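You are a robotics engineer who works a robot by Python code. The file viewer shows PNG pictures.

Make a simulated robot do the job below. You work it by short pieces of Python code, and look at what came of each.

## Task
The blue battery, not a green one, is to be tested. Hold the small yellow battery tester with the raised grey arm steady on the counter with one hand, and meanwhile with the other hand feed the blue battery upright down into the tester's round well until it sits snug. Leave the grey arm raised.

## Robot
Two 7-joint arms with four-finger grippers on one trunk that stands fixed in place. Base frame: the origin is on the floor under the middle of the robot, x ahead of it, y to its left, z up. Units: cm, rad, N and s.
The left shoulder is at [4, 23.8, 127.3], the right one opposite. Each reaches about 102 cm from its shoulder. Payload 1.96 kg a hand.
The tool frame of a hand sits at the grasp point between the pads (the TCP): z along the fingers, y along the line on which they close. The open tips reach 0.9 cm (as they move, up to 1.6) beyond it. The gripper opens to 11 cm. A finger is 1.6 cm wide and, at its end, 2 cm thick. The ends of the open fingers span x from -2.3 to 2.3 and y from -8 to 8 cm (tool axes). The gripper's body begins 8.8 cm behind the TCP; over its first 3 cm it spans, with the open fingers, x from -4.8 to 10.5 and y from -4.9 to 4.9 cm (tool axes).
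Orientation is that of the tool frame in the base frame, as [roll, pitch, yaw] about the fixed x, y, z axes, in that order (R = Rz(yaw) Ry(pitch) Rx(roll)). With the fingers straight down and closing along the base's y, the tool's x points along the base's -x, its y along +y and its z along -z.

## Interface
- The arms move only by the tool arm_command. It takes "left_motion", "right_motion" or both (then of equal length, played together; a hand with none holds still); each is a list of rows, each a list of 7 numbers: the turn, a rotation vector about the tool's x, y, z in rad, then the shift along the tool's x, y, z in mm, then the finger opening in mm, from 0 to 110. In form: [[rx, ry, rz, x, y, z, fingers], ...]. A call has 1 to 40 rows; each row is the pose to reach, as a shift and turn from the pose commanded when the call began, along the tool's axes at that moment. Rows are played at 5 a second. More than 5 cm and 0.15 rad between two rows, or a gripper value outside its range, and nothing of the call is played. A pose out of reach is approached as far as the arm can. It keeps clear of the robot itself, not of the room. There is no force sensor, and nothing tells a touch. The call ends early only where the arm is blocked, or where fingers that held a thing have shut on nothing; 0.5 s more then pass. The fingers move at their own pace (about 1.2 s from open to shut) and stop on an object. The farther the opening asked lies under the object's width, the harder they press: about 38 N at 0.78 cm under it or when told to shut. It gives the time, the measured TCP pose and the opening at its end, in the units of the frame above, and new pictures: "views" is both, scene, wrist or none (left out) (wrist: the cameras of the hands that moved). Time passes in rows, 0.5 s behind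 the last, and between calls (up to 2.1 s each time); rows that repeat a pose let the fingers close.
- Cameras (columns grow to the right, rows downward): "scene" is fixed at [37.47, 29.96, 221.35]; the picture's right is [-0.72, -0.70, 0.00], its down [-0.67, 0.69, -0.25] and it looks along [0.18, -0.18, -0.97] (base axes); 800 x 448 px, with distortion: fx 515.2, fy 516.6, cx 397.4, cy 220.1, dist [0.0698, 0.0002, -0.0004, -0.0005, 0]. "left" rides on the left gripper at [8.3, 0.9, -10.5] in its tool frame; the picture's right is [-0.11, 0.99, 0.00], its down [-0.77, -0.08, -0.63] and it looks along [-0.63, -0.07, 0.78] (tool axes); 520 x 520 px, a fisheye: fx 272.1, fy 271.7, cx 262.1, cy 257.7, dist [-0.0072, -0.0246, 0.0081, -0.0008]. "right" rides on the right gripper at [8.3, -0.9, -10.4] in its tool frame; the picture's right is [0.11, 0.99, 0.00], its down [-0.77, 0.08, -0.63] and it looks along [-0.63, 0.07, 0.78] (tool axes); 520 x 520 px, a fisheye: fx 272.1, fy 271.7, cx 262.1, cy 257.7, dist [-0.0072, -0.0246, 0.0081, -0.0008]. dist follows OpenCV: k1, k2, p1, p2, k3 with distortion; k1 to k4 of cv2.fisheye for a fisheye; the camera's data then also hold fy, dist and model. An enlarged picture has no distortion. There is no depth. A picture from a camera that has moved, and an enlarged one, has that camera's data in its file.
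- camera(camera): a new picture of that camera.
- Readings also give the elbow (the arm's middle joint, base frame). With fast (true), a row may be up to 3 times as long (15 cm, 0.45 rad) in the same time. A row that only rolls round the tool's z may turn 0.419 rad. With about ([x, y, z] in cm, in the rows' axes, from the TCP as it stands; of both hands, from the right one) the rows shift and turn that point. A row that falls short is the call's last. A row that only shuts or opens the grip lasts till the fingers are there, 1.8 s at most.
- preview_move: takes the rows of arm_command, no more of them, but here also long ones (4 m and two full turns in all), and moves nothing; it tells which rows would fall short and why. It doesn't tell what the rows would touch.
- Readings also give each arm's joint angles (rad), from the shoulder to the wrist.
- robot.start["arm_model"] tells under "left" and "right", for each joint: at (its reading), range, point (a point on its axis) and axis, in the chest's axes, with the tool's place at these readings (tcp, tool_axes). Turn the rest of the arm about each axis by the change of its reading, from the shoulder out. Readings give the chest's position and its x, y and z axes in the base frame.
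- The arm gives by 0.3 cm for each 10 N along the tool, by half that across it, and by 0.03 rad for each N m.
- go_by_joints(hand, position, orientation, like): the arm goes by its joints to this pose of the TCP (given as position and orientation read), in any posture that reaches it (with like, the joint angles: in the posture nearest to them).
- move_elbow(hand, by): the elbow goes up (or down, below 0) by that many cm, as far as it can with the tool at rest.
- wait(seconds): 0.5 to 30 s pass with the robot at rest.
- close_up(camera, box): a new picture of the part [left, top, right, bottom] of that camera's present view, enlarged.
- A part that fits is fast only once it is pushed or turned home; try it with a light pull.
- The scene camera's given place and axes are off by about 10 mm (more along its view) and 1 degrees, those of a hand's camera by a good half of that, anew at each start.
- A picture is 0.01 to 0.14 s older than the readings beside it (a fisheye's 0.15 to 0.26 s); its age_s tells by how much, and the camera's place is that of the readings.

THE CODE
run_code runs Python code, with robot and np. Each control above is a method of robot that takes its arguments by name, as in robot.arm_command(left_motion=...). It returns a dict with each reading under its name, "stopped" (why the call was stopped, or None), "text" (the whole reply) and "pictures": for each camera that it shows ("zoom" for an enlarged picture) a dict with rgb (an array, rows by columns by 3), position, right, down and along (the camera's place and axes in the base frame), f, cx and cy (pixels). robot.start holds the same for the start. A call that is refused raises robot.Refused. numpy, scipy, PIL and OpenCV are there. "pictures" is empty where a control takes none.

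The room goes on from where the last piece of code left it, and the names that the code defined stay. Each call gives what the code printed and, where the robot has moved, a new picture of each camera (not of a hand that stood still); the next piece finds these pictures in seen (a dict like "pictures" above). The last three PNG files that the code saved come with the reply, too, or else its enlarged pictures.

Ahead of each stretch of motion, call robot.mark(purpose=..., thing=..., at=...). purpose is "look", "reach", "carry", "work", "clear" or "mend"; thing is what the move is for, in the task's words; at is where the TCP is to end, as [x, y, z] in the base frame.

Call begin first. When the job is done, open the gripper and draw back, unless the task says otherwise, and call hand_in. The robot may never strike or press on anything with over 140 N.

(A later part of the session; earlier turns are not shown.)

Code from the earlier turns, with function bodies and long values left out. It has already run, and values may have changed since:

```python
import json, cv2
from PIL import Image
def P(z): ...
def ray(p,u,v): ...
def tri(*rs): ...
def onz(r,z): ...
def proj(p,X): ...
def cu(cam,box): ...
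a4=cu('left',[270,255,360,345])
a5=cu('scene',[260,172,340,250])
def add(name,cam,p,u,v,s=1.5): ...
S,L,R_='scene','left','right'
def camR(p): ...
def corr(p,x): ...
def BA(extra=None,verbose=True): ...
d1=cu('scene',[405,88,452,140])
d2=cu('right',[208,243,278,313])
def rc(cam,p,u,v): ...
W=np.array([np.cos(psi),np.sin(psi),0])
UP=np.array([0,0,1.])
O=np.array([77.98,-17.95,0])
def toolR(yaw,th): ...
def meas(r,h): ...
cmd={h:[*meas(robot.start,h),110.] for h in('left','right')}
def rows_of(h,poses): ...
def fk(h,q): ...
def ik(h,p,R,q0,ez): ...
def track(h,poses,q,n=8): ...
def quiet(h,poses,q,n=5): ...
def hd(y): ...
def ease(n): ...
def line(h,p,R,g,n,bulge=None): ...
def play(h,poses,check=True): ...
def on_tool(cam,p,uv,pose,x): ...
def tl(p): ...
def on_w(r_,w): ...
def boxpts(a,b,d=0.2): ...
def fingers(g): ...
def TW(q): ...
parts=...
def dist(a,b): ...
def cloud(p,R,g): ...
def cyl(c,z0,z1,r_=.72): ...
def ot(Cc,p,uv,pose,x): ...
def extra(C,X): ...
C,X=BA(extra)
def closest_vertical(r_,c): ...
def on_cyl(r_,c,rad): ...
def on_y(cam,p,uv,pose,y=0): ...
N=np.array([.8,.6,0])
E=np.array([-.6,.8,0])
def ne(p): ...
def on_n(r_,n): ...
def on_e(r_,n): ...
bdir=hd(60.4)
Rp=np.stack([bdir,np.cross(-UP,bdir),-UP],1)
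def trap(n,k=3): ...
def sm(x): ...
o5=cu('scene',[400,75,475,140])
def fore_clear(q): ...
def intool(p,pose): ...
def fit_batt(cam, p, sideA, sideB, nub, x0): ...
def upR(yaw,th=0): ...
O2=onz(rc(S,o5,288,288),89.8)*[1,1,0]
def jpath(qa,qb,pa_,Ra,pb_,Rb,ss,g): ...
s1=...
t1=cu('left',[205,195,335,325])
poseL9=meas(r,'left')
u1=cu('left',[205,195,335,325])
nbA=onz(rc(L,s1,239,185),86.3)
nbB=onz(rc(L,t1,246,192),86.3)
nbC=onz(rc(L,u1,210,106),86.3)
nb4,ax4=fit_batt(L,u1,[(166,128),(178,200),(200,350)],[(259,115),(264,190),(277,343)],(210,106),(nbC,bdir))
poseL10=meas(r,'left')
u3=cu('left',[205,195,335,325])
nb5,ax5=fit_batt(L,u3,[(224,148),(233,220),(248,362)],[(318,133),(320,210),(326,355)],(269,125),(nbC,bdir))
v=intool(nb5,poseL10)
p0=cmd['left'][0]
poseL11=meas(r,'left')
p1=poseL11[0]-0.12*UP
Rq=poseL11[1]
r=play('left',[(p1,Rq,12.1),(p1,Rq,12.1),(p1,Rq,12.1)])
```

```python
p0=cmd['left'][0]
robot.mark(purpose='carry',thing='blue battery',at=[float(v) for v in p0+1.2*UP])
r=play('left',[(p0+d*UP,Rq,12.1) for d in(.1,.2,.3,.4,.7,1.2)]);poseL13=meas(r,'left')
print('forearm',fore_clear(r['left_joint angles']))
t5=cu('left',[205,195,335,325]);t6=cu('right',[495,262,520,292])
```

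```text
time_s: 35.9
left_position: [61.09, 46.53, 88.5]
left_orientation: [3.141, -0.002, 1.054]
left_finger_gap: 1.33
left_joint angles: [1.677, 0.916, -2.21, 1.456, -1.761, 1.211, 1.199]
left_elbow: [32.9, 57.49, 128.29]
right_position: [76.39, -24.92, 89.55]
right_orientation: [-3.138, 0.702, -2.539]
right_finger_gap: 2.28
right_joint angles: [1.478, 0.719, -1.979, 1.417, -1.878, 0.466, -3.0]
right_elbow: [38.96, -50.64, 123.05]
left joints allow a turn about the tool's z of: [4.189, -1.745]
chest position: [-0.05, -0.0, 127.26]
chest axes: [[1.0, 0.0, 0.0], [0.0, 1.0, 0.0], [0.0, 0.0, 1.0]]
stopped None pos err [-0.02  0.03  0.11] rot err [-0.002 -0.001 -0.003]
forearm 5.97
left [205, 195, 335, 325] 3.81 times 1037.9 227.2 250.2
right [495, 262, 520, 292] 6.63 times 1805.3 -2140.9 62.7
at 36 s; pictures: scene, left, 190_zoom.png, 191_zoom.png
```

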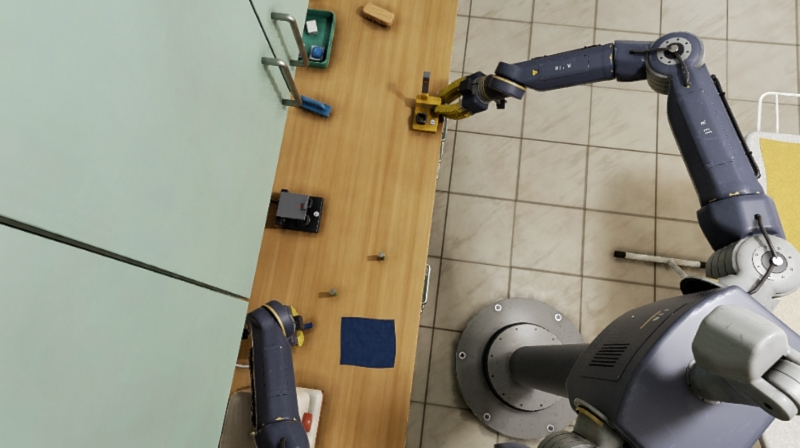

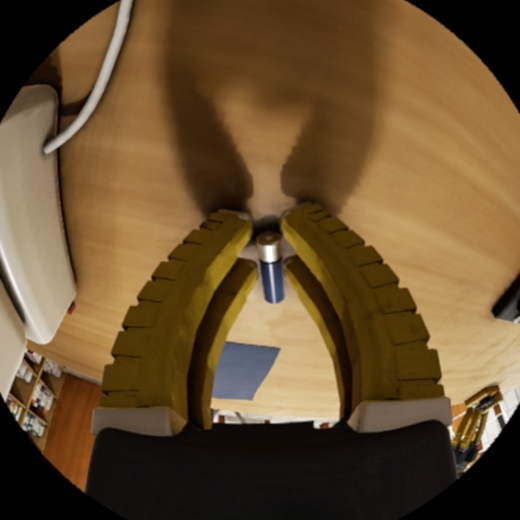

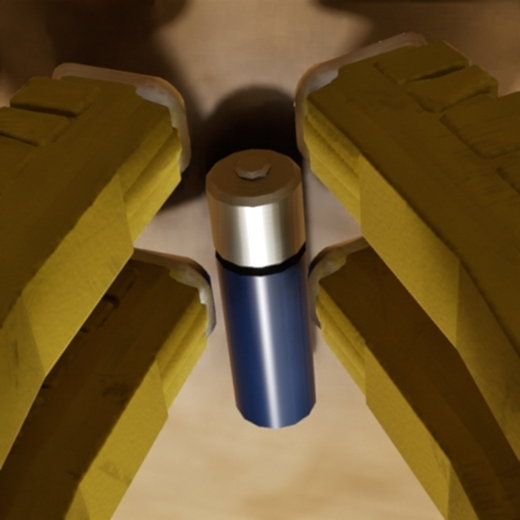

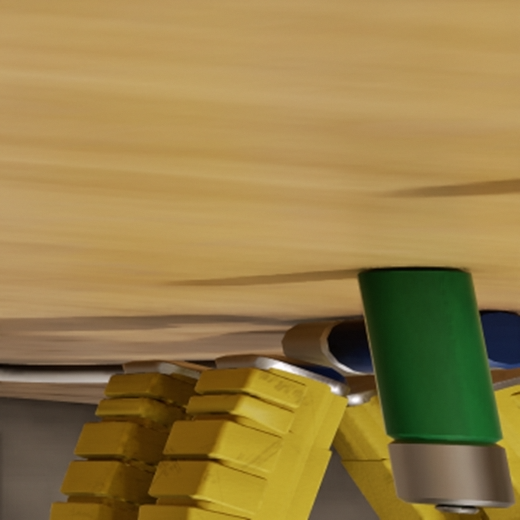

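```python
nb6,ax6=fit_batt(L,t5,[(206,190),(216,260),(238,410)],[(304,178),(307,248),(316,402)],(252,168),(nbC,bdir));v=intool(nb6,poseL13);print(nb6,v,poseL13[1].T@ax6)
p0=cmd['left'][0];p1=p0+Rq@np.array([-0.1,v[1]+0.05,0]);p1[2]=87.12
robot.mark(purpose='mend',thing='blue battery',at=[float(v) for v in p1])
r=play('left',[(p0,Rq,23)])
r=robot.move_elbow(hand='left',by=4);print(r['left_elbow'],r['left_finger_gap'],r['left_position'])
if r['left_finger_gap']>2.0:
    r=play('left',line('left',p1,Rq,23,3)+[(p1,Rq,8)]*4);poseL14=meas(r,'left')
    print('forearm',fore_clear(r['left_joint angles']))
    t7=cu('left',[205,195,335,325]);t8=cu('right',[495,262,520,292])
```

```text
[61.214 46.743 86.56 ] [0.243 0.001 1.94 ] [ 0.999  0.012 -0.051]
time_s: 36.7
left_position: [61.09, 46.53, 88.5]
left_orientation: [3.141, -0.002, 1.054]
left_finger_gap: 2.45
left_joint angles: [1.677, 0.916, -2.21, 1.456, -1.759, 1.211, 1.199]
left_elbow: [32.9, 57.49, 128.29]
right_position: [76.39, -24.92, 89.55]
right_orientation: [-3.138, 0.702, -2.539]
right_finger_gap: 2.28
right_joint angles: [1.478, 0.719, -1.979, 1.417, -1.878, 0.466, -3.0]
right_elbow: [38.96, -50.64, 123.05]
left joints allow a turn about the tool's z of: [4.189, -1.745]
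chest position: [-0.05, -0.0, 127.26]
chest axes: [[1.0, 0.0, 0.0], [0.0, 1.0, 0.0], [0.0, 0.0, 1.0]]
stopped None pos err [-0.02  0.03  0.11] rot err [-0.002 -0.001 -0.003]
[34.78, 55.33, 132.33] 2.45 [60.93, 46.55, 88.42]
time_s: 40.7
left_position: [60.97, 46.48, 87.26]
left_orientation: [-3.141, 0.0, 1.055]
left_finger_gap: 1.35
left_joint angles: [1.752, 0.853, -2.398, 1.442, -1.604, 1.068, 1.216]
left_elbow: [34.61, 55.52, 130.6]
right_position: [76.38, -24.92, 89.55]
right_orientation: [-3.138, 0.702, -2.539]
right_finger_gap: 2.28
right_joint angles: [1.478, 0.719, -1.979, 1.417, -1.878, 0.466, -3.002]
right_elbow: [38.96, -50.64, 123.05]
left joints allow a turn about the tool's z of: [4.189, -1.745]
chest position: [-0.06, -0.01, 127.26]
chest axes: [[1.0, 0.0, 0.0001], [0.0, 1.0, 0.0001], [-0.0001, -0.0001, 1.0]]
stopped None pos err [-0.135  0.092  0.14 ] rot err [-0.001 -0.003 -0.004]
forearm 6.84
left [205, 195, 335, 325] 3.81 times 1037.9 227.2 250.2
right [495, 262, 520, 292] 6.63 times 1805.3 -2140.9 62.7
at 41 s; pictures: scene, left, 198_zoom.png, 199_zoom.png
```

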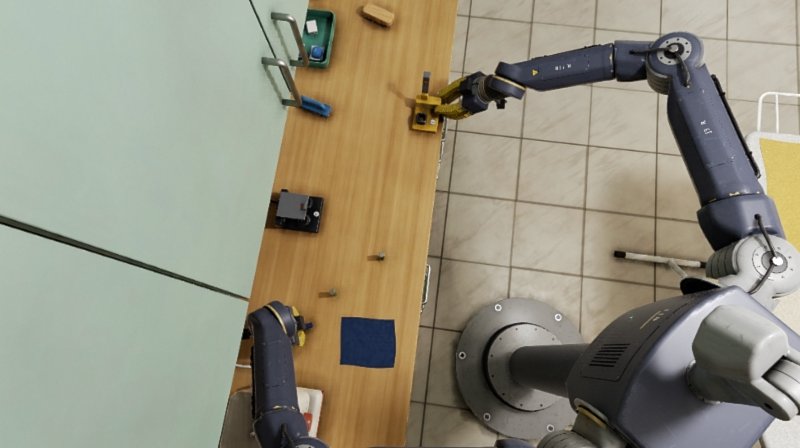

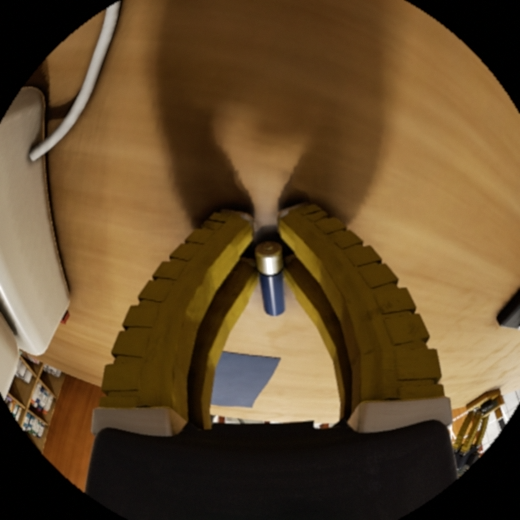

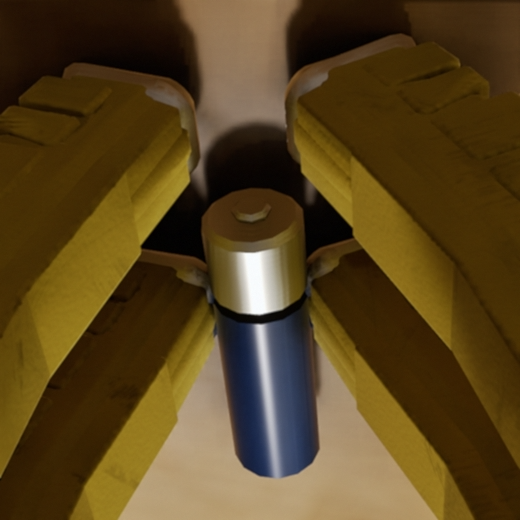

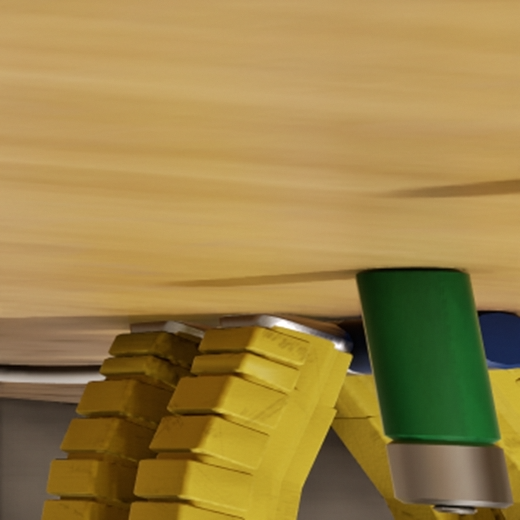

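```python
p0=cmd['left'][0];p1=p0+3.5*UP-1.0*E
robot.mark(purpose='carry',thing='blue battery',at=[float(v) for v in p1])
r=play('left',[(p0+.3*UP,Rq,8),(p0+1.0*UP,Rq,8),(p0+2.3*UP-.4*E,Rq,8),(p1,Rq,8)]);poseL15=meas(r,'left')
print('forearm',fore_clear(r['left_joint angles']))
t9=cu('left',[205,195,335,325]);t10=cu('right',[490,272,520,308])
```

```text
time_s: 41.9
left_position: [61.61, 45.66, 90.55]
left_orientation: [-3.14, -0.002, 1.055]
left_finger_gap: 1.27
left_joint angles: [1.716, 0.906, -2.21, 1.468, -1.759, 1.251, 1.199]
left_elbow: [33.25, 57.24, 129.72]
right_position: [76.39, -24.92, 89.54]
right_orientation: [-3.138, 0.702, -2.539]
right_finger_gap: 2.28
right_joint angles: [1.478, 0.719, -1.979, 1.417, -1.878, 0.466, -3.0]
right_elbow: [38.96, -50.64, 123.05]
left joints allow a turn about the tool's z of: [4.189, -1.745]
chest position: [-0.05, -0.0, 127.26]
chest axes: [[1.0, 0.0, 0.0], [0.0, 1.0, 0.0], [0.0, 0.0, 1.0]]
stopped None pos err [-0.095  0.072 -0.07 ] rot err [ 0.    -0.001 -0.004]
forearm 7.87
left [205, 195, 335, 325] 3.81 times 1037.9 227.2 250.2
right [490, 272, 520, 308] 5.44 times 1479.8 -1689.3 -8.8
at 42 s; pictures: scene, left, 203_zoom.png, 204_zoom.png
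```

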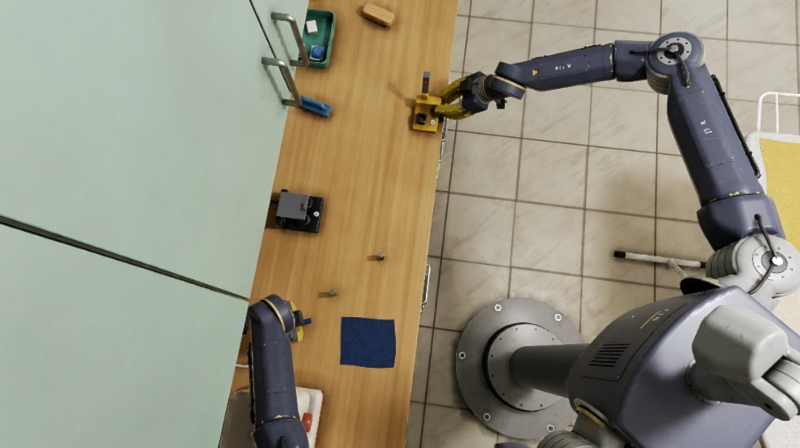

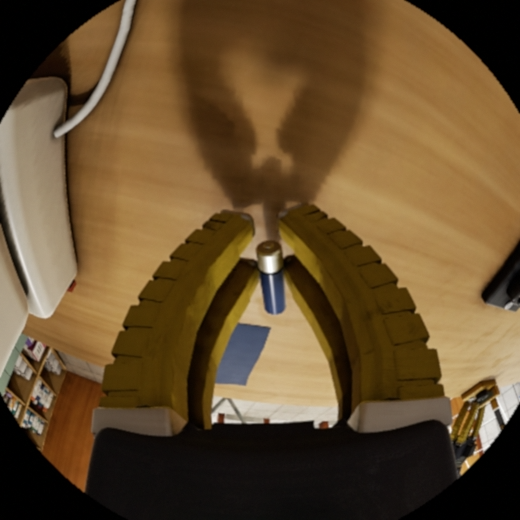

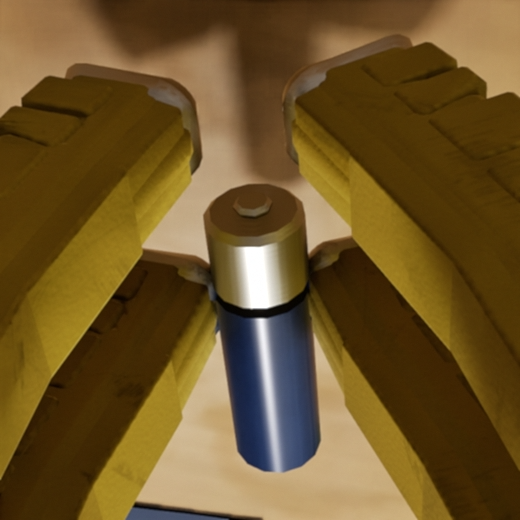

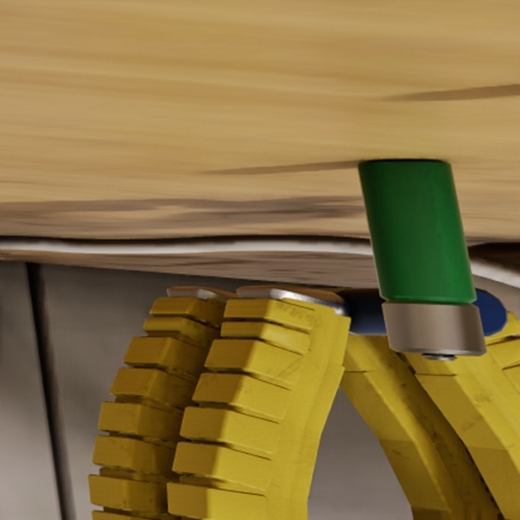

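```python
r=robot.wait(seconds=1.5);print(r['time_s'],r['left_finger_gap'],r['left_elbow'])
t11=cu('left',[205,195,335,325])
def shift(a,b,box):
    x0,y0,x1,y1=box;g=lambda p:cv2.GaussianBlur(cv2.cvtColor(p['rgb'],cv2.COLOR_RGB2GRAY).astype('float32'),(0,0),1)
    m=cv2.matchTemplate(g(b)[y0-30:y1+30,x0-30:x1+30],g(a)[y0:y1,x0:x1],cv2.TM_CCOEFF_NORMED);j,i=np.unravel_index(m.argmax(),m.shape)
    dy=.5*(m[j-1,i]-m[j+1,i])/(m[j-1,i]-2*m[j,i]+m[j+1,i]) if 0<j<60 else 0
    return i-30,round(j-30+dy,2),round(float(m.max()),2)
print(shift(t7,t9,(215,195,300,340)),shift(t9,t11,(215,195,300,340)))
qn=np.array(r['left_joint angles']);y2=-42;B=upR(y2);pb=O2-.9*hd(y2)+92.6*UP;ph=pb+4.5*UP-1.5*hd(y2)
qb,e=ik('left',ph,B,np.array([1.3,0,-1.8,.8,-1.2,-.9,0]),112)
ss=trap(26,4);ps=jpath(qn,qb,cmd['left'][0],cmd['left'][1],ph,B,ss,8)
z0=cmd['left'][0][2]
ps=[(np.r_[p[:2],z0+(100-z0)*(1-np.exp(-s/.08))+(ph[2]-100)*sm((s-.6)/.4)],R,g) for (p,R,g),s in zip(ps,ss)]
print(robot.preview_move(left_motion=rows_of('left',ps+[(pb,B,8)]))['text'])
q=qn
for i,(p,R,g) in enumerate(ps):
    q,e=ik('left',p,R,q,max(112,129.7-1.6*(i+1)));print(i,np.round(p,1),np.round(R[:,2],2),'n %.1f'%(p@N),'fore',fore_clear(q),'cam z %.1f'%(p+R@[10.5,0,-8.8])[2])
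```

```text
43.4 1.27 [33.14, 56.87, 129.6]
left [205, 195, 335, 325] 3.81 times 1037.9 227.2 250.2
(np.int64(1), np.float64(-5.44), 0.97) (np.int64(0), np.float64(-0.07), 1.0)
every row is in reach
0 [62.1 45.  91.6] [ 0.01 -0.01 -1.  ] n 76.7 fore 7.77 cam z 100.4
1 [62.9 43.8 93.3] [ 0.03 -0.03 -1.  ] n 76.6 fore 7.96 cam z 102.1
2 [64.  42.  95.3] [ 0.06 -0.06 -1.  ] n 76.4 fore 8.32 cam z 103.9
3 [65.4 39.5 97. ] [ 0.1  -0.1  -0.99] n 76.0 fore 8.54 cam z 105.7
4 [67.  36.2 98.3] [ 0.14 -0.16 -0.98] n 75.4 fore 8.49 cam z 107.0
5 [68.5 32.9 99. ] [ 0.19 -0.22 -0.96] n 74.6 fore 8.15 cam z 107.9
6 [69.9 29.6 99.5] [ 0.23 -0.28 -0.93] n 73.6 fore 7.82 cam z 108.6
7 [71.1 26.1 99.7] [ 0.27 -0.34 -0.9 ] n 72.6 fore 7.71 cam z 109.1
8 [72.2 22.7 99.8] [ 0.3  -0.4  -0.87] n 71.4 fore 7.98 cam z 109.6
9 [73.2 19.3 99.9] [ 0.34 -0.46 -0.82] n 70.2 fore 8.7 cam z 110.1
10 [74.1 16.  99.9] [ 0.37 -0.51 -0.78] n 68.8 fore 9.85 cam z 110.5
11 [ 74.8  12.7 100. ] [ 0.4  -0.56 -0.72] n 67.5 fore 10.42 cam z 110.9
12 [ 75.4   9.5 100. ] [ 0.43 -0.61 -0.67] n 66.0 fore 10.87 cam z 111.3
13 [ 75.9   6.4 100. ] [ 0.46 -0.65 -0.61] n 64.6 fore 11.33 cam z 111.6
14 [ 76.3   3.5 100. ] [ 0.49 -0.68 -0.55] n 63.1 fore 11.98 cam z 111.9
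15 [76.6  0.7 99.9] [ 0.51 -0.71 -0.48] n 61.7 fore 12.82 cam z 112.0
16 [76.9 -2.  99.7] [ 0.54 -0.73 -0.42] n 60.3 fore 13.86 cam z 111.8
17 [77.  -4.5 99.3] [ 0.57 -0.74 -0.35] n 58.9 fore 15.12 cam z 111.4
18 [77.1 -6.8 98.8] [ 0.6  -0.75 -0.29] n 57.6 fore 16.61 cam z 110.9
19 [77.1 -8.9 98.4] [ 0.63 -0.75 -0.22] n 56.3 fore 18.31 cam z 110.2
20 [ 77.  -10.9  97.9] [ 0.65 -0.74 -0.16] n 55.1 fore 20.2 cam z 109.5
21 [ 76.9 -12.7  97.5] [ 0.68 -0.72 -0.1 ] n 53.9 fore 22.24 cam z 108.8
22 [ 76.7 -14.   97.2] [ 0.71 -0.7  -0.06] n 53.0 fore 23.94 cam z 108.2
23 [ 76.6 -14.9  97.1] [ 0.73 -0.69 -0.03] n 52.3 fore 25.22 cam z 107.9
24 [ 76.5 -15.5  97.1] [ 0.74 -0.68 -0.01] n 51.9 fore 26.07 cam z 107.7
25 [ 76.4 -15.8  97.1] [ 0.74 -0.67  0.  ] n 51.6 fore 26.49 cam z 107.6
at 43 s; pictures: scene, 207_zoom.png
```

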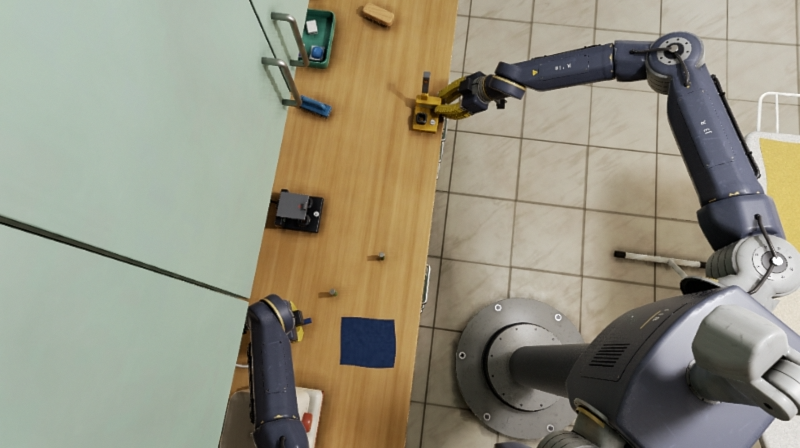

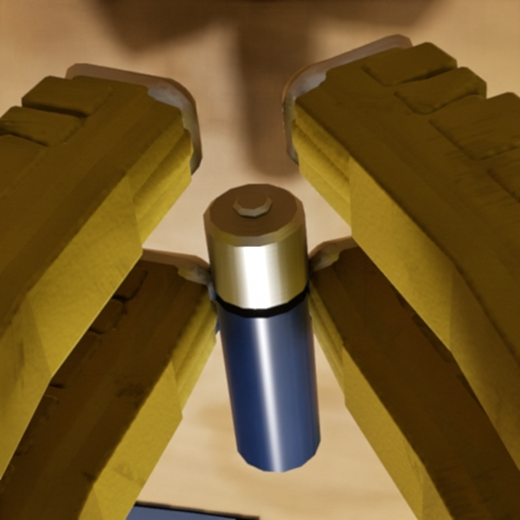

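```python
lid=np.array([tri(rc(S,a5,*a),rc(L,a4,*b))[0] for a,b in [((450,137),(147,352)),((428,272),(300,267)),((292,114),(271,446)),((264,252),(421,375))]]);print(lid)
lid2=np.array([tri(rc(S,a5,*a),rc(L,a4,*b))[0] for a,b in [((430,197),(230,335))]]);print(lid2)
dmin=min(dist(np.vstack([lid,lid2]),cloud(p,R,1.3)) for p,R,g in ps);print('lid clearance',dmin)
if dmin>3:
    robot.mark(purpose='carry',thing='blue battery',at=[float(v) for v in pb])
    r=play('left',ps);poseL16=meas(r,'left')
    v1=cu('left',[205,215,345,355]);v2=cu('scene',[395,80,470,160]);v3=cu('right',[330,200,520,400])
```

```text
[[82.206 20.303 93.485]
 [78.24  25.325 93.481]
 [87.995 24.69  93.652]
 [84.059 29.816 93.72 ]]
[[80.458 22.964 94.342]]
lid clearance 5.85
time_s: 49.1
left_position: [76.41, -15.7, 97.25]
left_orientation: [-0.192, -1.57, 2.601]
left_finger_gap: 1.27
left_joint angles: [0.67, 0.009, -0.787, 1.262, -2.854, 0.204, 0.077]
left_elbow: [33.26, 21.87, 93.84]
right_position: [76.39, -24.91, 89.55]
right_orientation: [-3.138, 0.702, -2.539]
right_finger_gap: 2.28
right_joint angles: [1.478, 0.719, -1.979, 1.417, -1.878, 0.466, -3.0]
right_elbow: [38.96, -50.64, 123.05]
left joints allow a turn about the tool's z of: [3.142, -1.571]
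chest position: [-0.04, 0.01, 127.26]
chest axes: [[1.0, 0.0, -0.0001], [0.0, 1.0, -0.0001], [0.0001, 0.0001, 1.0]]
stopped None pos err [0.015 0.079 0.15 ] rot err [0.    0.001 0.   ]
left [205, 215, 345, 355] 3.45 times 939.2 209.5 154.3
scene [395, 80, 470, 160] 5.66 times 2916.6 201.8 786.4
right [330, 200, 520, 400] 0.77 times 209.5 70.5 70.5
at 49 s; pictures: scene, left, 212_zoom.png, 213_zoom.png, 214_zoom.png
```

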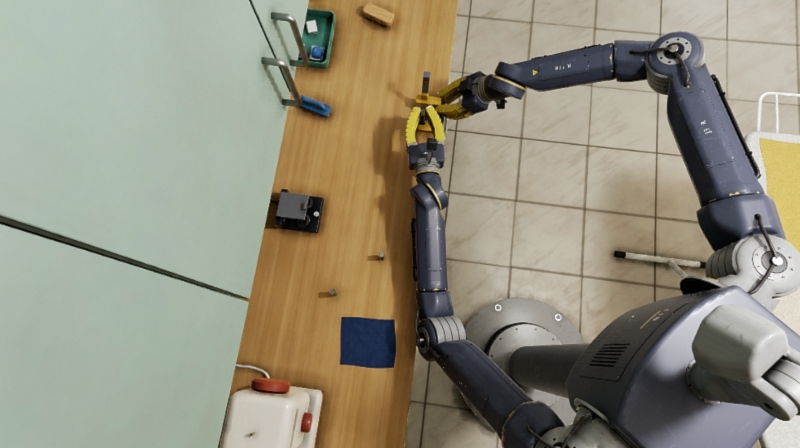

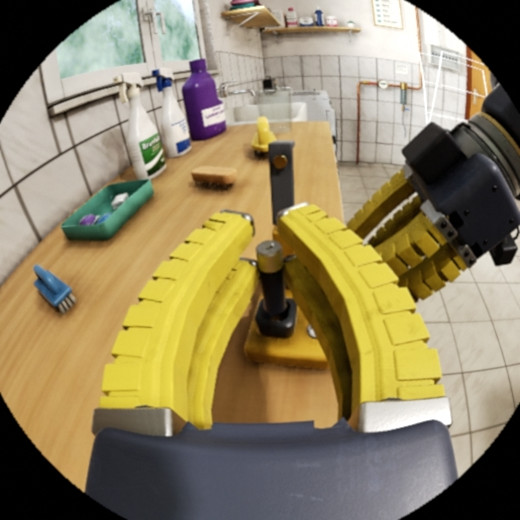

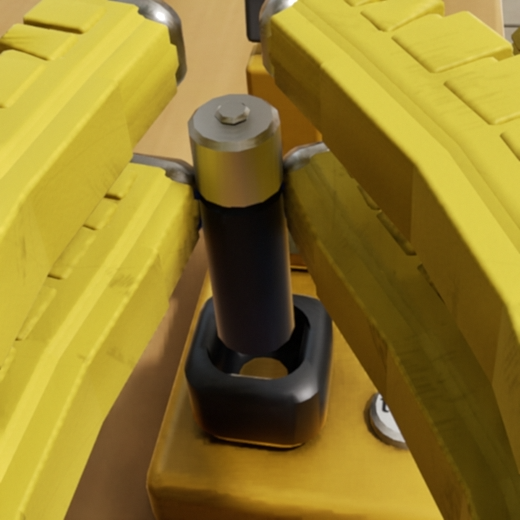

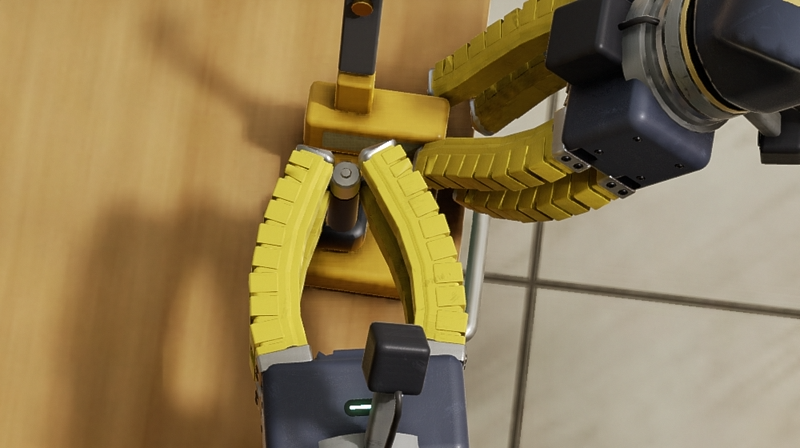

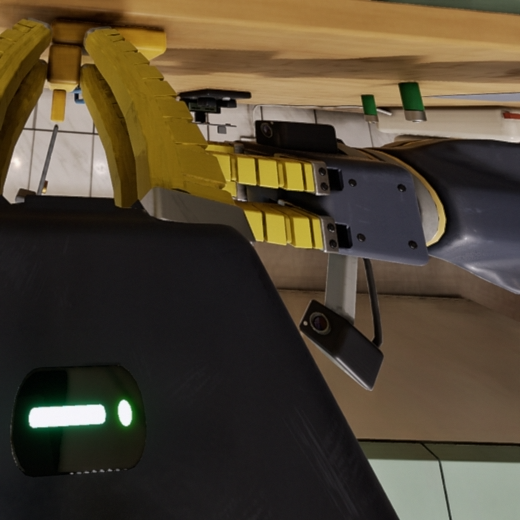

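```python
qn=np.array(r['left_joint angles']);pn,Rn,_=fk('left',qn);print('model vs read',pn-poseL16[0])
obst=np.vstack([v+(O2-O) for v in parts.values()]);rcl=cloud(*meas(r,'right'),2.3)
batt=np.array([(x,.71*np.cos(t),.9+.71*np.sin(t)) for x in np.linspace(-4.8,.3,20) for t in np.linspace(0,6.28,12)])
cand={}
for y2 in (-46,-50,-54):
    for ez in (104,108,112):
        qb,e=ik('left',pn,upR(y2),np.array([1.1,0,-1.5,1.2,-1.6,-.5,-.3]),ez)
        dev=[];dm=9;dr=99
        for s in np.linspace(0,1,9):
            p,R,_=fk('left',qn+s*(qb-qn));dev.append(np.r_[p-pn,np.degrees(np.arccos(min(1,R[2,0])))])
            cl=np.vstack([cloud(p,R,1.3),batt@R.T+p]);dm=min(dm,dist(obst,cl));dr=min(dr,dist(rcl,cl))
        print(y2,ez,np.round(qb,2),'mid dev',np.round(dev[4],1),'tester',dm,'right',dr)
print(shift(t11,cu('left',[205,195,335,325]),(215,195,300,260)))
```

```text
model vs read [ 0.02   0.077 -0.115]
-46 104 [ 1.    0.18 -1.43  1.23 -0.99 -0.34 -0.93] mid dev [-3.1 -4.1  3.2  5.8] tester 2.54 right 1.04
-46 108 [ 1.12  0.19 -1.65  1.23 -0.96 -0.49 -0.69] mid dev [-4.6 -6.2  4.1  7. ] tester 2.54 right 0.09
-46 112 [ 1.24  0.16 -1.87  1.23 -0.88 -0.64 -0.5 ] mid dev [-6.5 -8.7  5.   8.1] tester 2.54 right 0.03
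-50 104 [ 1.    0.19 -1.4   1.2  -1.32 -0.23 -0.67] mid dev [-2.5 -3.6  2.   3.3] tester 2.54 right 1.17
-50 108 [ 1.12  0.19 -1.63  1.2  -1.21 -0.4  -0.5 ] mid dev [-4.  -5.7  3.   4.7] tester 2.54 right 0.03
-50 112 [ 1.24  0.17 -1.86  1.2  -1.08 -0.57 -0.35] mid dev [-5.9 -8.2  3.9  6.1] tester 2.54 right 0.04
-54 104 [ 1.    0.19 -1.37  1.16 -1.95 -0.18 -0.08] mid dev [-1.6 -2.8  1.   1.5] tester 2.54 right 1.54
-54 108 [ 1.12  0.2  -1.61  1.16 -1.55 -0.35 -0.2 ] mid dev [-3.3 -5.2  2.   3. ] tester 2.54 right 0.11
-54 112 [ 1.24  0.18 -1.85  1.16 -1.32 -0.52 -0.14] mid dev [-5.4 -7.8  2.9  4.4] tester 2.54 right 0.02
left [205, 195, 335, 325] 3.81 times 1037.9 227.2 250.2
(np.int64(30), np.int64(-30), -0.01)
at 49 s; pictures: 216_zoom.png
```

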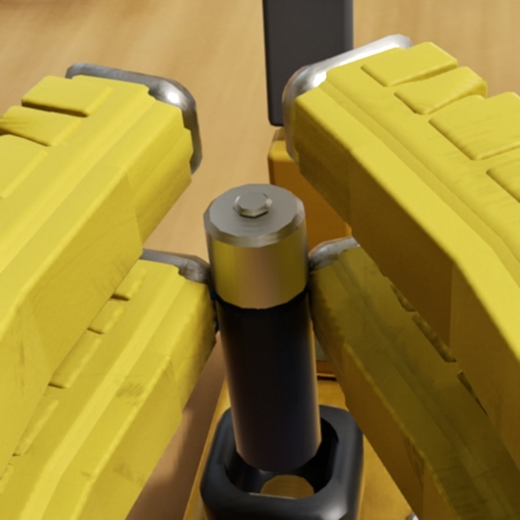

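```python
for y2 in (-53,-55,-57):
    for ez in (101,102.5,104):
        qb,e=ik('left',pn,upR(y2),np.array([.95,0.15,-1.3,1.2,-2.3,-.2,.1]),ez)
        dev=[];dm=9;dr=99
        for s in np.linspace(0,1,9):
            p,R,_=fk('left',qn+s*(qb-qn));dev.append(np.r_[p-pn,np.degrees(np.arccos(min(1,R[2,0])))])
            cl=np.vstack([cloud(p,R,1.3),batt@R.T+p]);dm=min(dm,dist(obst,cl));dr=min(dr,dist(rcl,cl))
        cand[y2,ez]=qb;pts=fk('left',qb)[2]
        print(y2,ez,np.round(qb,2),'mid dev',np.round(dev[4],1),'tester',dm,'right',dr,'elbow',ne(pts[3]),'wrist',ne(pts[5]))
print(ne(X['g2']))
```

```text
-53 101 [ 0.91  0.16 -1.19  1.17 -2.69 -0.06  0.45] mid dev [-0.3 -1.1  0.6  1.1] tester 2.54 right 2.98 elbow [ 48.3  -1.5 101. ] wrist [ 51.7 -35.6  97.1]
-53 102.5 [ 0.95  0.18 -1.29  1.17 -2.01 -0.12 -0.12] mid dev [-1.2 -2.2  0.8  1.2] tester 2.54 right 2.0 elbow [ 49.5  -1.6 102.5] wrist [ 51.7 -35.6  97.1]
-53 104 [ 1.    0.19 -1.38  1.17 -1.76 -0.18 -0.26] mid dev [-1.8 -3.1  1.2  1.8] tester 2.54 right 1.38 elbow [ 50.5  -1.8 104. ] wrist [ 51.7 -35.6  97.1]
-55 101 [ 0.9   0.16 -1.17  1.15 -3.28 -0.11  1.06] mid dev [ 0.3 -0.6  1.   2.3] tester 2.54 right 3.63 elbow [ 48.2  -1.6 101. ] wrist [ 52.5 -35.6  97.2]
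-55 102.5 [ 0.95  0.17 -1.27  1.15 -2.59 -0.13  0.45] mid dev [-0.5 -1.6  0.8  1.4] tester 2.54 right 2.6 elbow [ 49.4  -1.6 102.5] wrist [ 52.5 -35.6  97.1]
-55 104 [ 1.    0.18 -1.37  1.15 -2.15 -0.17  0.12] mid dev [-1.3 -2.6  0.9  1.4] tester 2.54 right 1.73 elbow [ 50.4  -1.8 104. ] wrist [ 52.5 -35.6  97.1]
-57 101 [ 0.9   0.15 -1.15  1.13 -3.49 -0.18  1.29] mid dev [ 0.6 -0.3  1.4  3.6] tester 2.54 right 3.63 elbow [ 48.1  -1.7 101. ] wrist [ 53.3 -35.6  97.2]
-57 102.5 [ 0.95  0.17 -1.25  1.13 -2.98 -0.17  0.86] mid dev [-0.  -1.2  1.   2.2] tester 2.54 right 3.16 elbow [ 49.3  -1.8 102.5] wrist [ 53.3 -35.6  97.2]
-57 104 [ 1.    0.18 -1.35  1.13 -2.52 -0.19  0.49] mid dev [-0.7 -2.2  0.9  1.7] tester 2.54 right 2.19 elbow [ 50.4  -1.9 104. ] wrist [ 53.3 -35.6  97.1]
[ 57.2 -21.   90.8]
at 49 s; pictures: none, as the robot has not moved
```

```python
robot.mark(purpose='carry',thing='blue battery',at=[float(v) for v in pb])
ph2=O2-2.0*hd(-58)+97.1*UP
r=play('left',line('left',ph2,upR(-58),8,6));poseL17=meas(r,'left')
v4=cu('left',[215,255,335,375])
```

```text
time_s: 51.4
left_position: [76.97, -15.78, 97.26]
left_orientation: [-1.275, -1.564, -2.879]
left_finger_gap: 1.27
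left_joint angles: [1.073, 0.182, -1.489, 1.087, -2.246, -0.284, 0.372]
left_elbow: [42.94, 28.48, 106.68]
right_position: [76.39, -24.91, 89.55]
right_orientation: [-3.138, 0.702, -2.539]
right_finger_gap: 2.28
right_joint angles: [1.478, 0.719, -1.979, 1.417, -1.878, 0.466, -3.002]
right_elbow: [38.96, -50.64, 123.05]
left joints allow a turn about the tool's z of: [3.84, -2.793]
chest position: [-0.05, -0.0, 127.26]
chest axes: [[1.0, 0.0, 0.0], [0.0, 1.0, 0.0], [0.0, 0.0, 1.0]]
stopped None pos err [-0.149 -0.091  0.16 ] rot err [-0.     0.002  0.007]
left [215, 255, 335, 375] 3.94 times 1071.2 202.1 10.8
at 51 s; pictures: scene, left, 219_zoom.png
```

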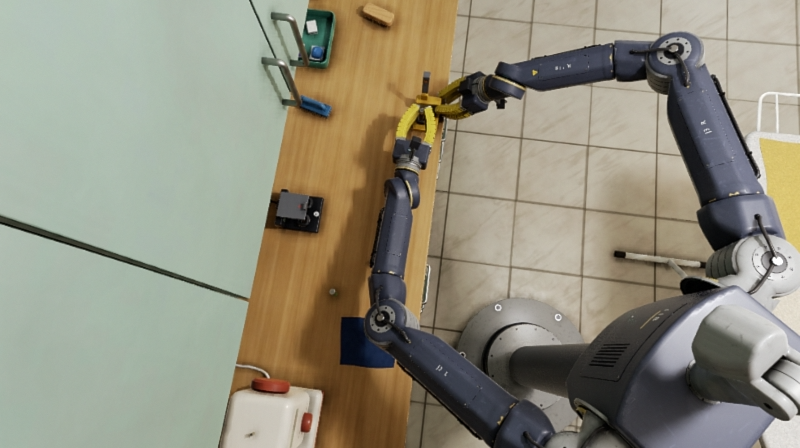

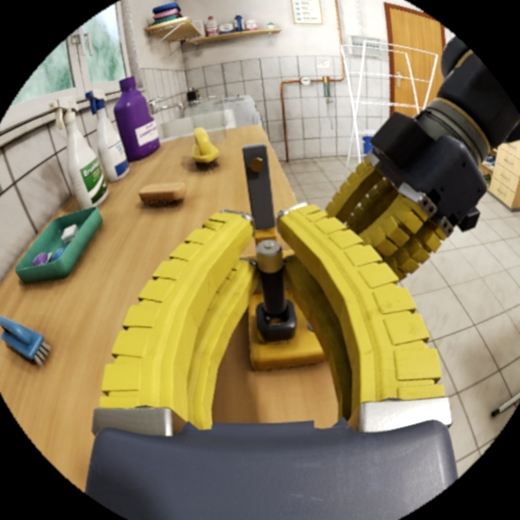

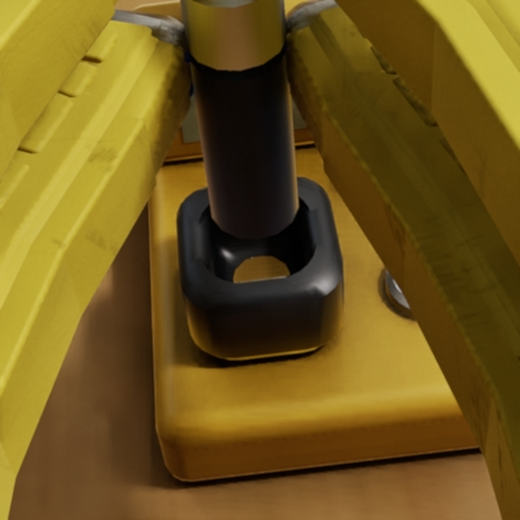

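```python
print('well top (start)',tri(rc(S,d1,343,251),rc(R_,d2,351,298)))
p,e=tri(rc(S,v2,346,172),rc(L,v1,232,111));print('nub in tool',intool(p,poseL16),e)
for zb in (.85,.95,1.05):
    o,d=rc(L,v1,232,111);o=intool(o,poseL16);d=poseL16[1].T@d;print(zb,o+d*(zb-o[2])/d[2])
print('scene nub at x=.25',on_tool(S,v2,(346,172),poseL16,.25))
w1=cu('scene',[405,92,445,132]);w2=cu('left',[243,285,309,351])
Image.fromarray(w1['rgb']).save('w1.png')
def gam(a,g=.55): return (255*(a/255.)**g).astype('uint8')
Image.fromarray(gam(w2['rgb'])).resize((1040,1040),Image.LANCZOS).save('w2.png')
Image.fromarray(gam(o5['rgb'][240:360,230:350])).resize((840,840),Image.LANCZOS).save('w3.png')
```

```text
well top (start) (array([ 78.028, -17.469,  89.762]), array([0.012, 0.012]))
nub in tool [0.653 0.046 0.258] [0.017 0.017]
0.85 [ 0.21  -0.007  0.85 ]
0.95 [ 0.136 -0.013  0.95 ]
1.05 [ 0.063 -0.019  1.05 ]
scene nub at x=.25 [0.25  0.089 0.458]
scene [405, 92, 445, 132] 11.32 times 5833.2 88.0 1440.1
left [243, 285, 309, 351] 7.13 times 1939.8 154.4 -189.3
at 51 s; pictures: w1.png, w2.png, w3.png
```

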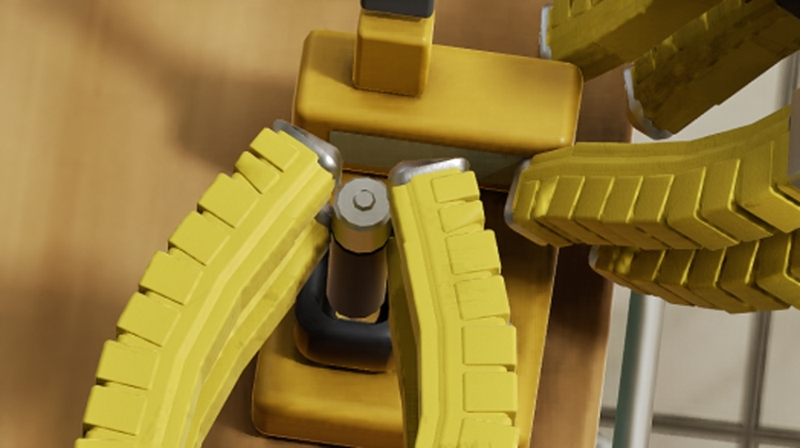

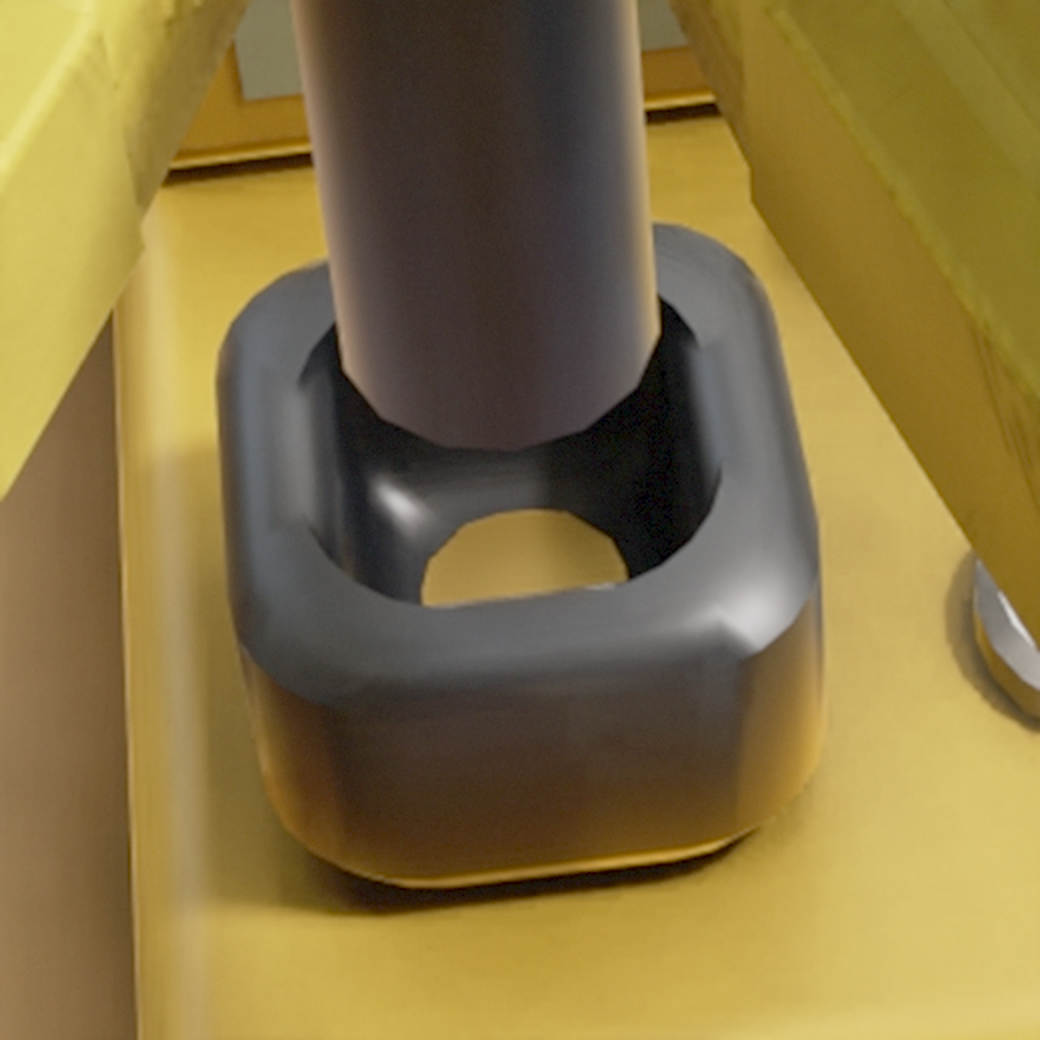

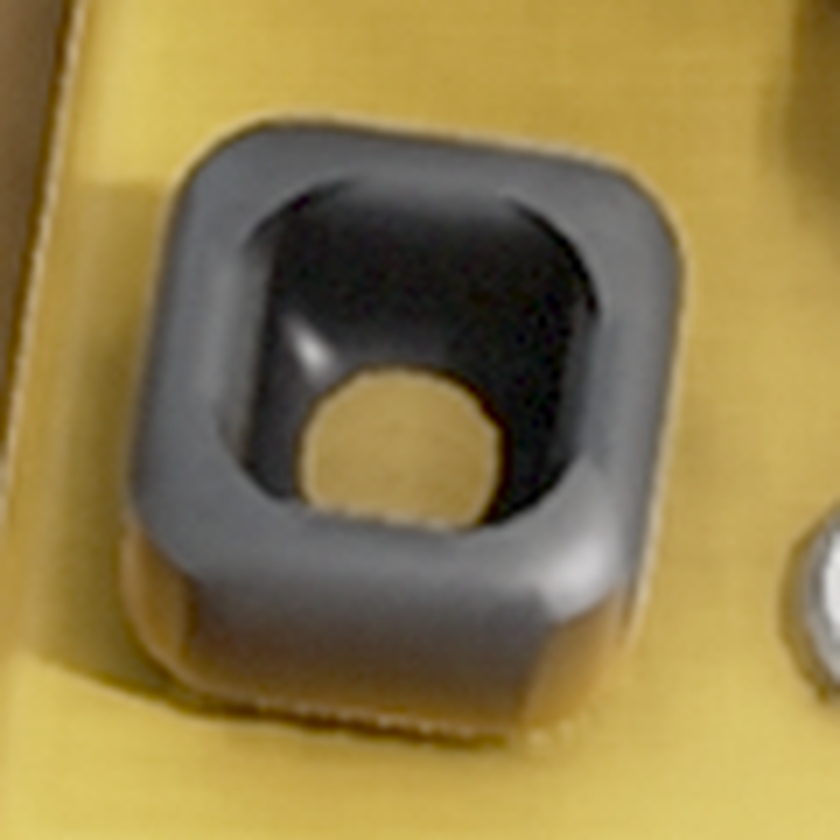

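```python
def s_(u,v): return (230+(u+.5)/7-.5,240+(v+.5)/7-.5)
def l_(u,v): return ((u+.5)/2-.5,(v+.5)/2-.5)
Rt=poseL17[1];print(Rt)
for zt in (89.6,89.76,89.9):
    ws=onz(rc(S,o5,*s_(409,356)),zt);ns=onz(rc(S,w1,364,197),poseL17[0][2]+.15)
    wl=onz(rc(L,w2,*l_(506,430)),zt);nl=poseL17[0]+Rt@[.15,-.01,.93]
    print(zt,'scene',Rt.T@(ws-ns),'left',Rt.T@(wl-nl),ws,wl)
    a=onz(rc(S,o5,*s_(146,340)),zt-.2);b=onz(rc(S,o5,*s_(668,400)),zt-.2);c=onz(rc(L,w2,*l_(220,470)),zt-.2);d=onz(rc(L,w2,*l_(797,425)),zt-.2)
    print('   outer width',(a-b)@W,(c-d)@W)
print('mouth',tri(rc(S,o5,*s_(409,356)),rc(L,w2,*l_(506,430))))
print('disc',tri(rc(S,o5,*s_(402,460)),rc(L,w2,*l_(524,588))))
for cam,p,m,dsc in ((S,o5,s_(409,356),s_(402,460)),(L,w2,l_(506,430),l_(524,588))):
    print(cam,'disc height',closest_vertical(rc(cam,p,*dsc),onz(rc(cam,p,*m),89.76)))
print('two left views',tri(rc(L,w2,*l_(506,430)),rc(L,v1,260,341)))
o,d=rc(L,w2,*l_(501,322));o=intool(o,poseL17);d=Rt.T@d;print('batt bottom centre',o+d*(-4.85-o[0])/d[0])
o,d=rc(L,w2,*l_(505,451));o=intool(o,poseL17);d=Rt.T@d;print('batt bottom near rim',o+d*(-4.8-o[0])/d[0])
# base width as a long ruler
print('base front-left, screen corner',tri(rc(S,o5,268,216),rc(L,w2,*l_(243,99))))
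```

```text
[[-0.007 -0.848  0.53 ]
 [-0.002 -0.53  -0.848]
 [ 1.    -0.007  0.002]]
89.6 scene [-7.814 -0.143  1.544] left [-7.816 -0.102  1.665] [ 78.167 -17.383  89.6  ] [ 78.49  -17.908  89.6  ]
   outer width 2.992497422826597 3.105224461251037
89.76 scene [-7.654 -0.133  1.468] left [-7.656 -0.095  1.536] [ 78.118 -17.324  89.76 ] [ 78.414 -17.802  89.76 ]
   outer width 2.9888720022030233 3.075252428161924
89.9 scene [-7.514 -0.124  1.402] left [-7.515 -0.088  1.422] [ 78.074 -17.273  89.9  ] [ 78.347 -17.71   89.9  ]
   outer width 2.9856997591573853 3.049026899208956
mouth (array([ 77.617, -16.717,  91.408]), array([0.012, 0.012]))
disc (array([ 77.527, -16.6  ,  90.386]), array([0.026, 0.026]))
scene disc height (np.float64(0.006188528271462057), np.float64(88.40166162292422))
left disc height (np.float64(0.009596257167147512), np.float64(88.40829344875279))
two left views (array([ 77.712, -16.833,  91.148]), array([0.051, 0.051]))
batt bottom centre [-4.85   0.018  0.931]
batt bottom near rim [-4.8    0.015  0.158]
base front-left, screen corner (array([ 80.852, -18.993,  90.013]), array([0.024, 0.024]))
at 51 s; pictures: none, as the robot has not moved
```

```python
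x1=cu('left',[215,130,305,220]);x2=cu('scene',[405,66,452,112]);x3=cu('right',[205,260,295,410])
```

```text
left [215, 130, 305, 220] 5.09 times 1383.8 271.9 713.4
scene [405, 66, 452, 112] 9.89 times 5093.6 93.5 1509.5
right [205, 260, 295, 410] 3.01 times 818.8 302.3 -7.0
at 51 s; pictures: 223_zoom.png, 224_zoom.png, 225_zoom.png
```

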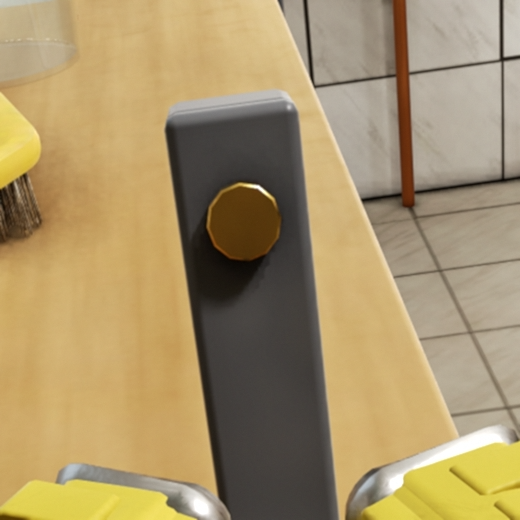

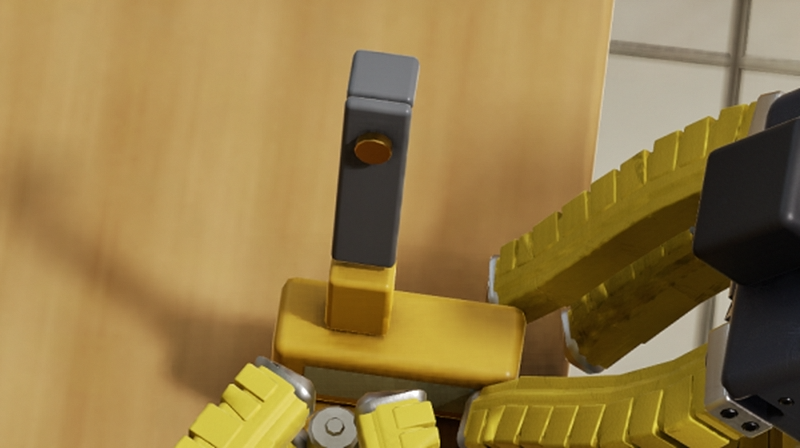

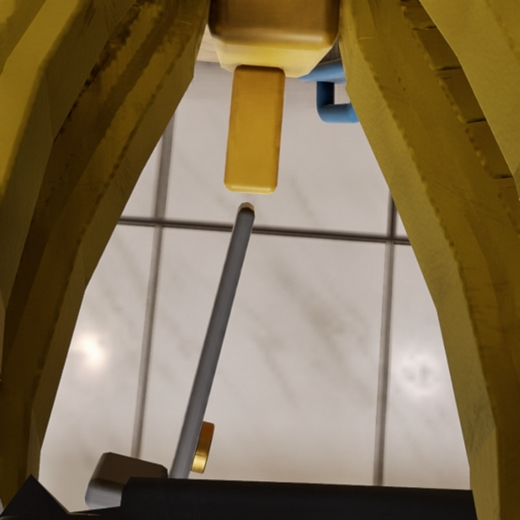

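```python
ct,e=tri(rc(S,x2,373,151),rc(R_,x3,210,448));print('contact',ct,e)
ws=onz(rc(S,o5,*s_(409,356)),89.76)
for czs in (ct[2],99.146):
    c_=onz(rc(S,x2,373,151),czs)
    o1_,d1_=rc(L,x1,243.5,224);o2_,d2_=rc(L,w2,*l_(506,430))
    wl,e=tri((o1_-(c_-ws),d1_),(o2_,d2_));print('well in left frame',wl,e,intool(wl,poseL17))
```

```text
contact [ 81.456 -21.904  99.092] [0.001 0.001]
well in left frame [ 78.234 -17.564  90.126] [0.007 0.007] [-7.139 -0.08   2.169]
well in left frame [ 78.264 -17.604  90.065] [0.006 0.006] [-7.2   -0.084  2.218]
at 51 s; pictures: none, as the robot has not moved
```

```python
WL=np.array([78.25,-17.58,90.1]);BB=np.array([-4.85,0.015,0.9])
off=WL+0.5*UP-(poseL17[0]+poseL17[1]@BB);p0,R0,_=cmd['left'];print(off)
robot.mark(purpose='carry',thing='blue battery',at=[float(v) for v in p0+off])
poses=[(p0+min(1,1.25*s)*off*[1,1,0]+s*off*[0,0,1],R0,8) for s in ease(4)]
r=play('left',poses);poseL18=meas(r,'left')
print('to go',poseL18[1].T@(WL-(poseL18[0]+poseL18[1]@BB)))
y1_=cu('left',[238,275,312,349]);y2_=cu('scene',[405,97,445,137]);y3_=cu('left',[210,100,300,190])
print(proj(corr(y1_,C[L]),[WL,poseL18[0]+poseL18[1]@BB])*2,proj(corr(y3_,C[L]),WL+(ct-ws)))
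Image.fromarray(gam(y1_['rgb'])).resize((1040,1040),Image.LANCZOS).save('y1.png');Image.fromarray(gam(y2_['rgb'],.7)).save('y2.png');Image.fromarray(y3_['rgb']).save('y3.png')
```

```text
[ 0.784 -1.037 -1.812]
time_s: 52.7
left_position: [77.67, -16.62, 95.44]
left_orientation: [-1.227, -1.565, -2.926]
left_finger_gap: 1.27
left_joint angles: [1.079, 0.129, -1.538, 0.981, -2.241, -0.361, 0.435]
left_elbow: [42.92, 26.08, 106.54]
right_position: [76.39, -24.92, 89.55]
right_orientation: [-3.138, 0.702, -2.539]
right_finger_gap: 2.28
right_joint angles: [1.478, 0.719, -1.979, 1.417, -1.878, 0.466, -3.002]
right_elbow: [38.96, -50.64, 123.05]
left joints allow a turn about the tool's z of: [3.84, -2.618]
chest position: [-0.05, -0.0, 127.26]
chest axes: [[1.0, 0.0, 0.0], [0.0, 1.0, 0.0], [0.0, 0.0, 1.0]]
stopped None pos err [-0.233  0.106  0.152] rot err [0.001 0.002 0.005]
to go [-0.492  0.032  0.211]
left [238, 275, 312, 349] 6.58 times 1790.1 169.5 -114.5
scene [405, 97, 445, 137] 11.32 times 5833.2 88.0 1384.2
left [210, 100, 300, 190] 4.60 times 1250.8 298.2 838.6
[[545.727 464.809]
 [533.716 433.519]] [[269.564 285.307]]
at 53 s; pictures: scene, left, y1.png, y2.png, y3.png
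```

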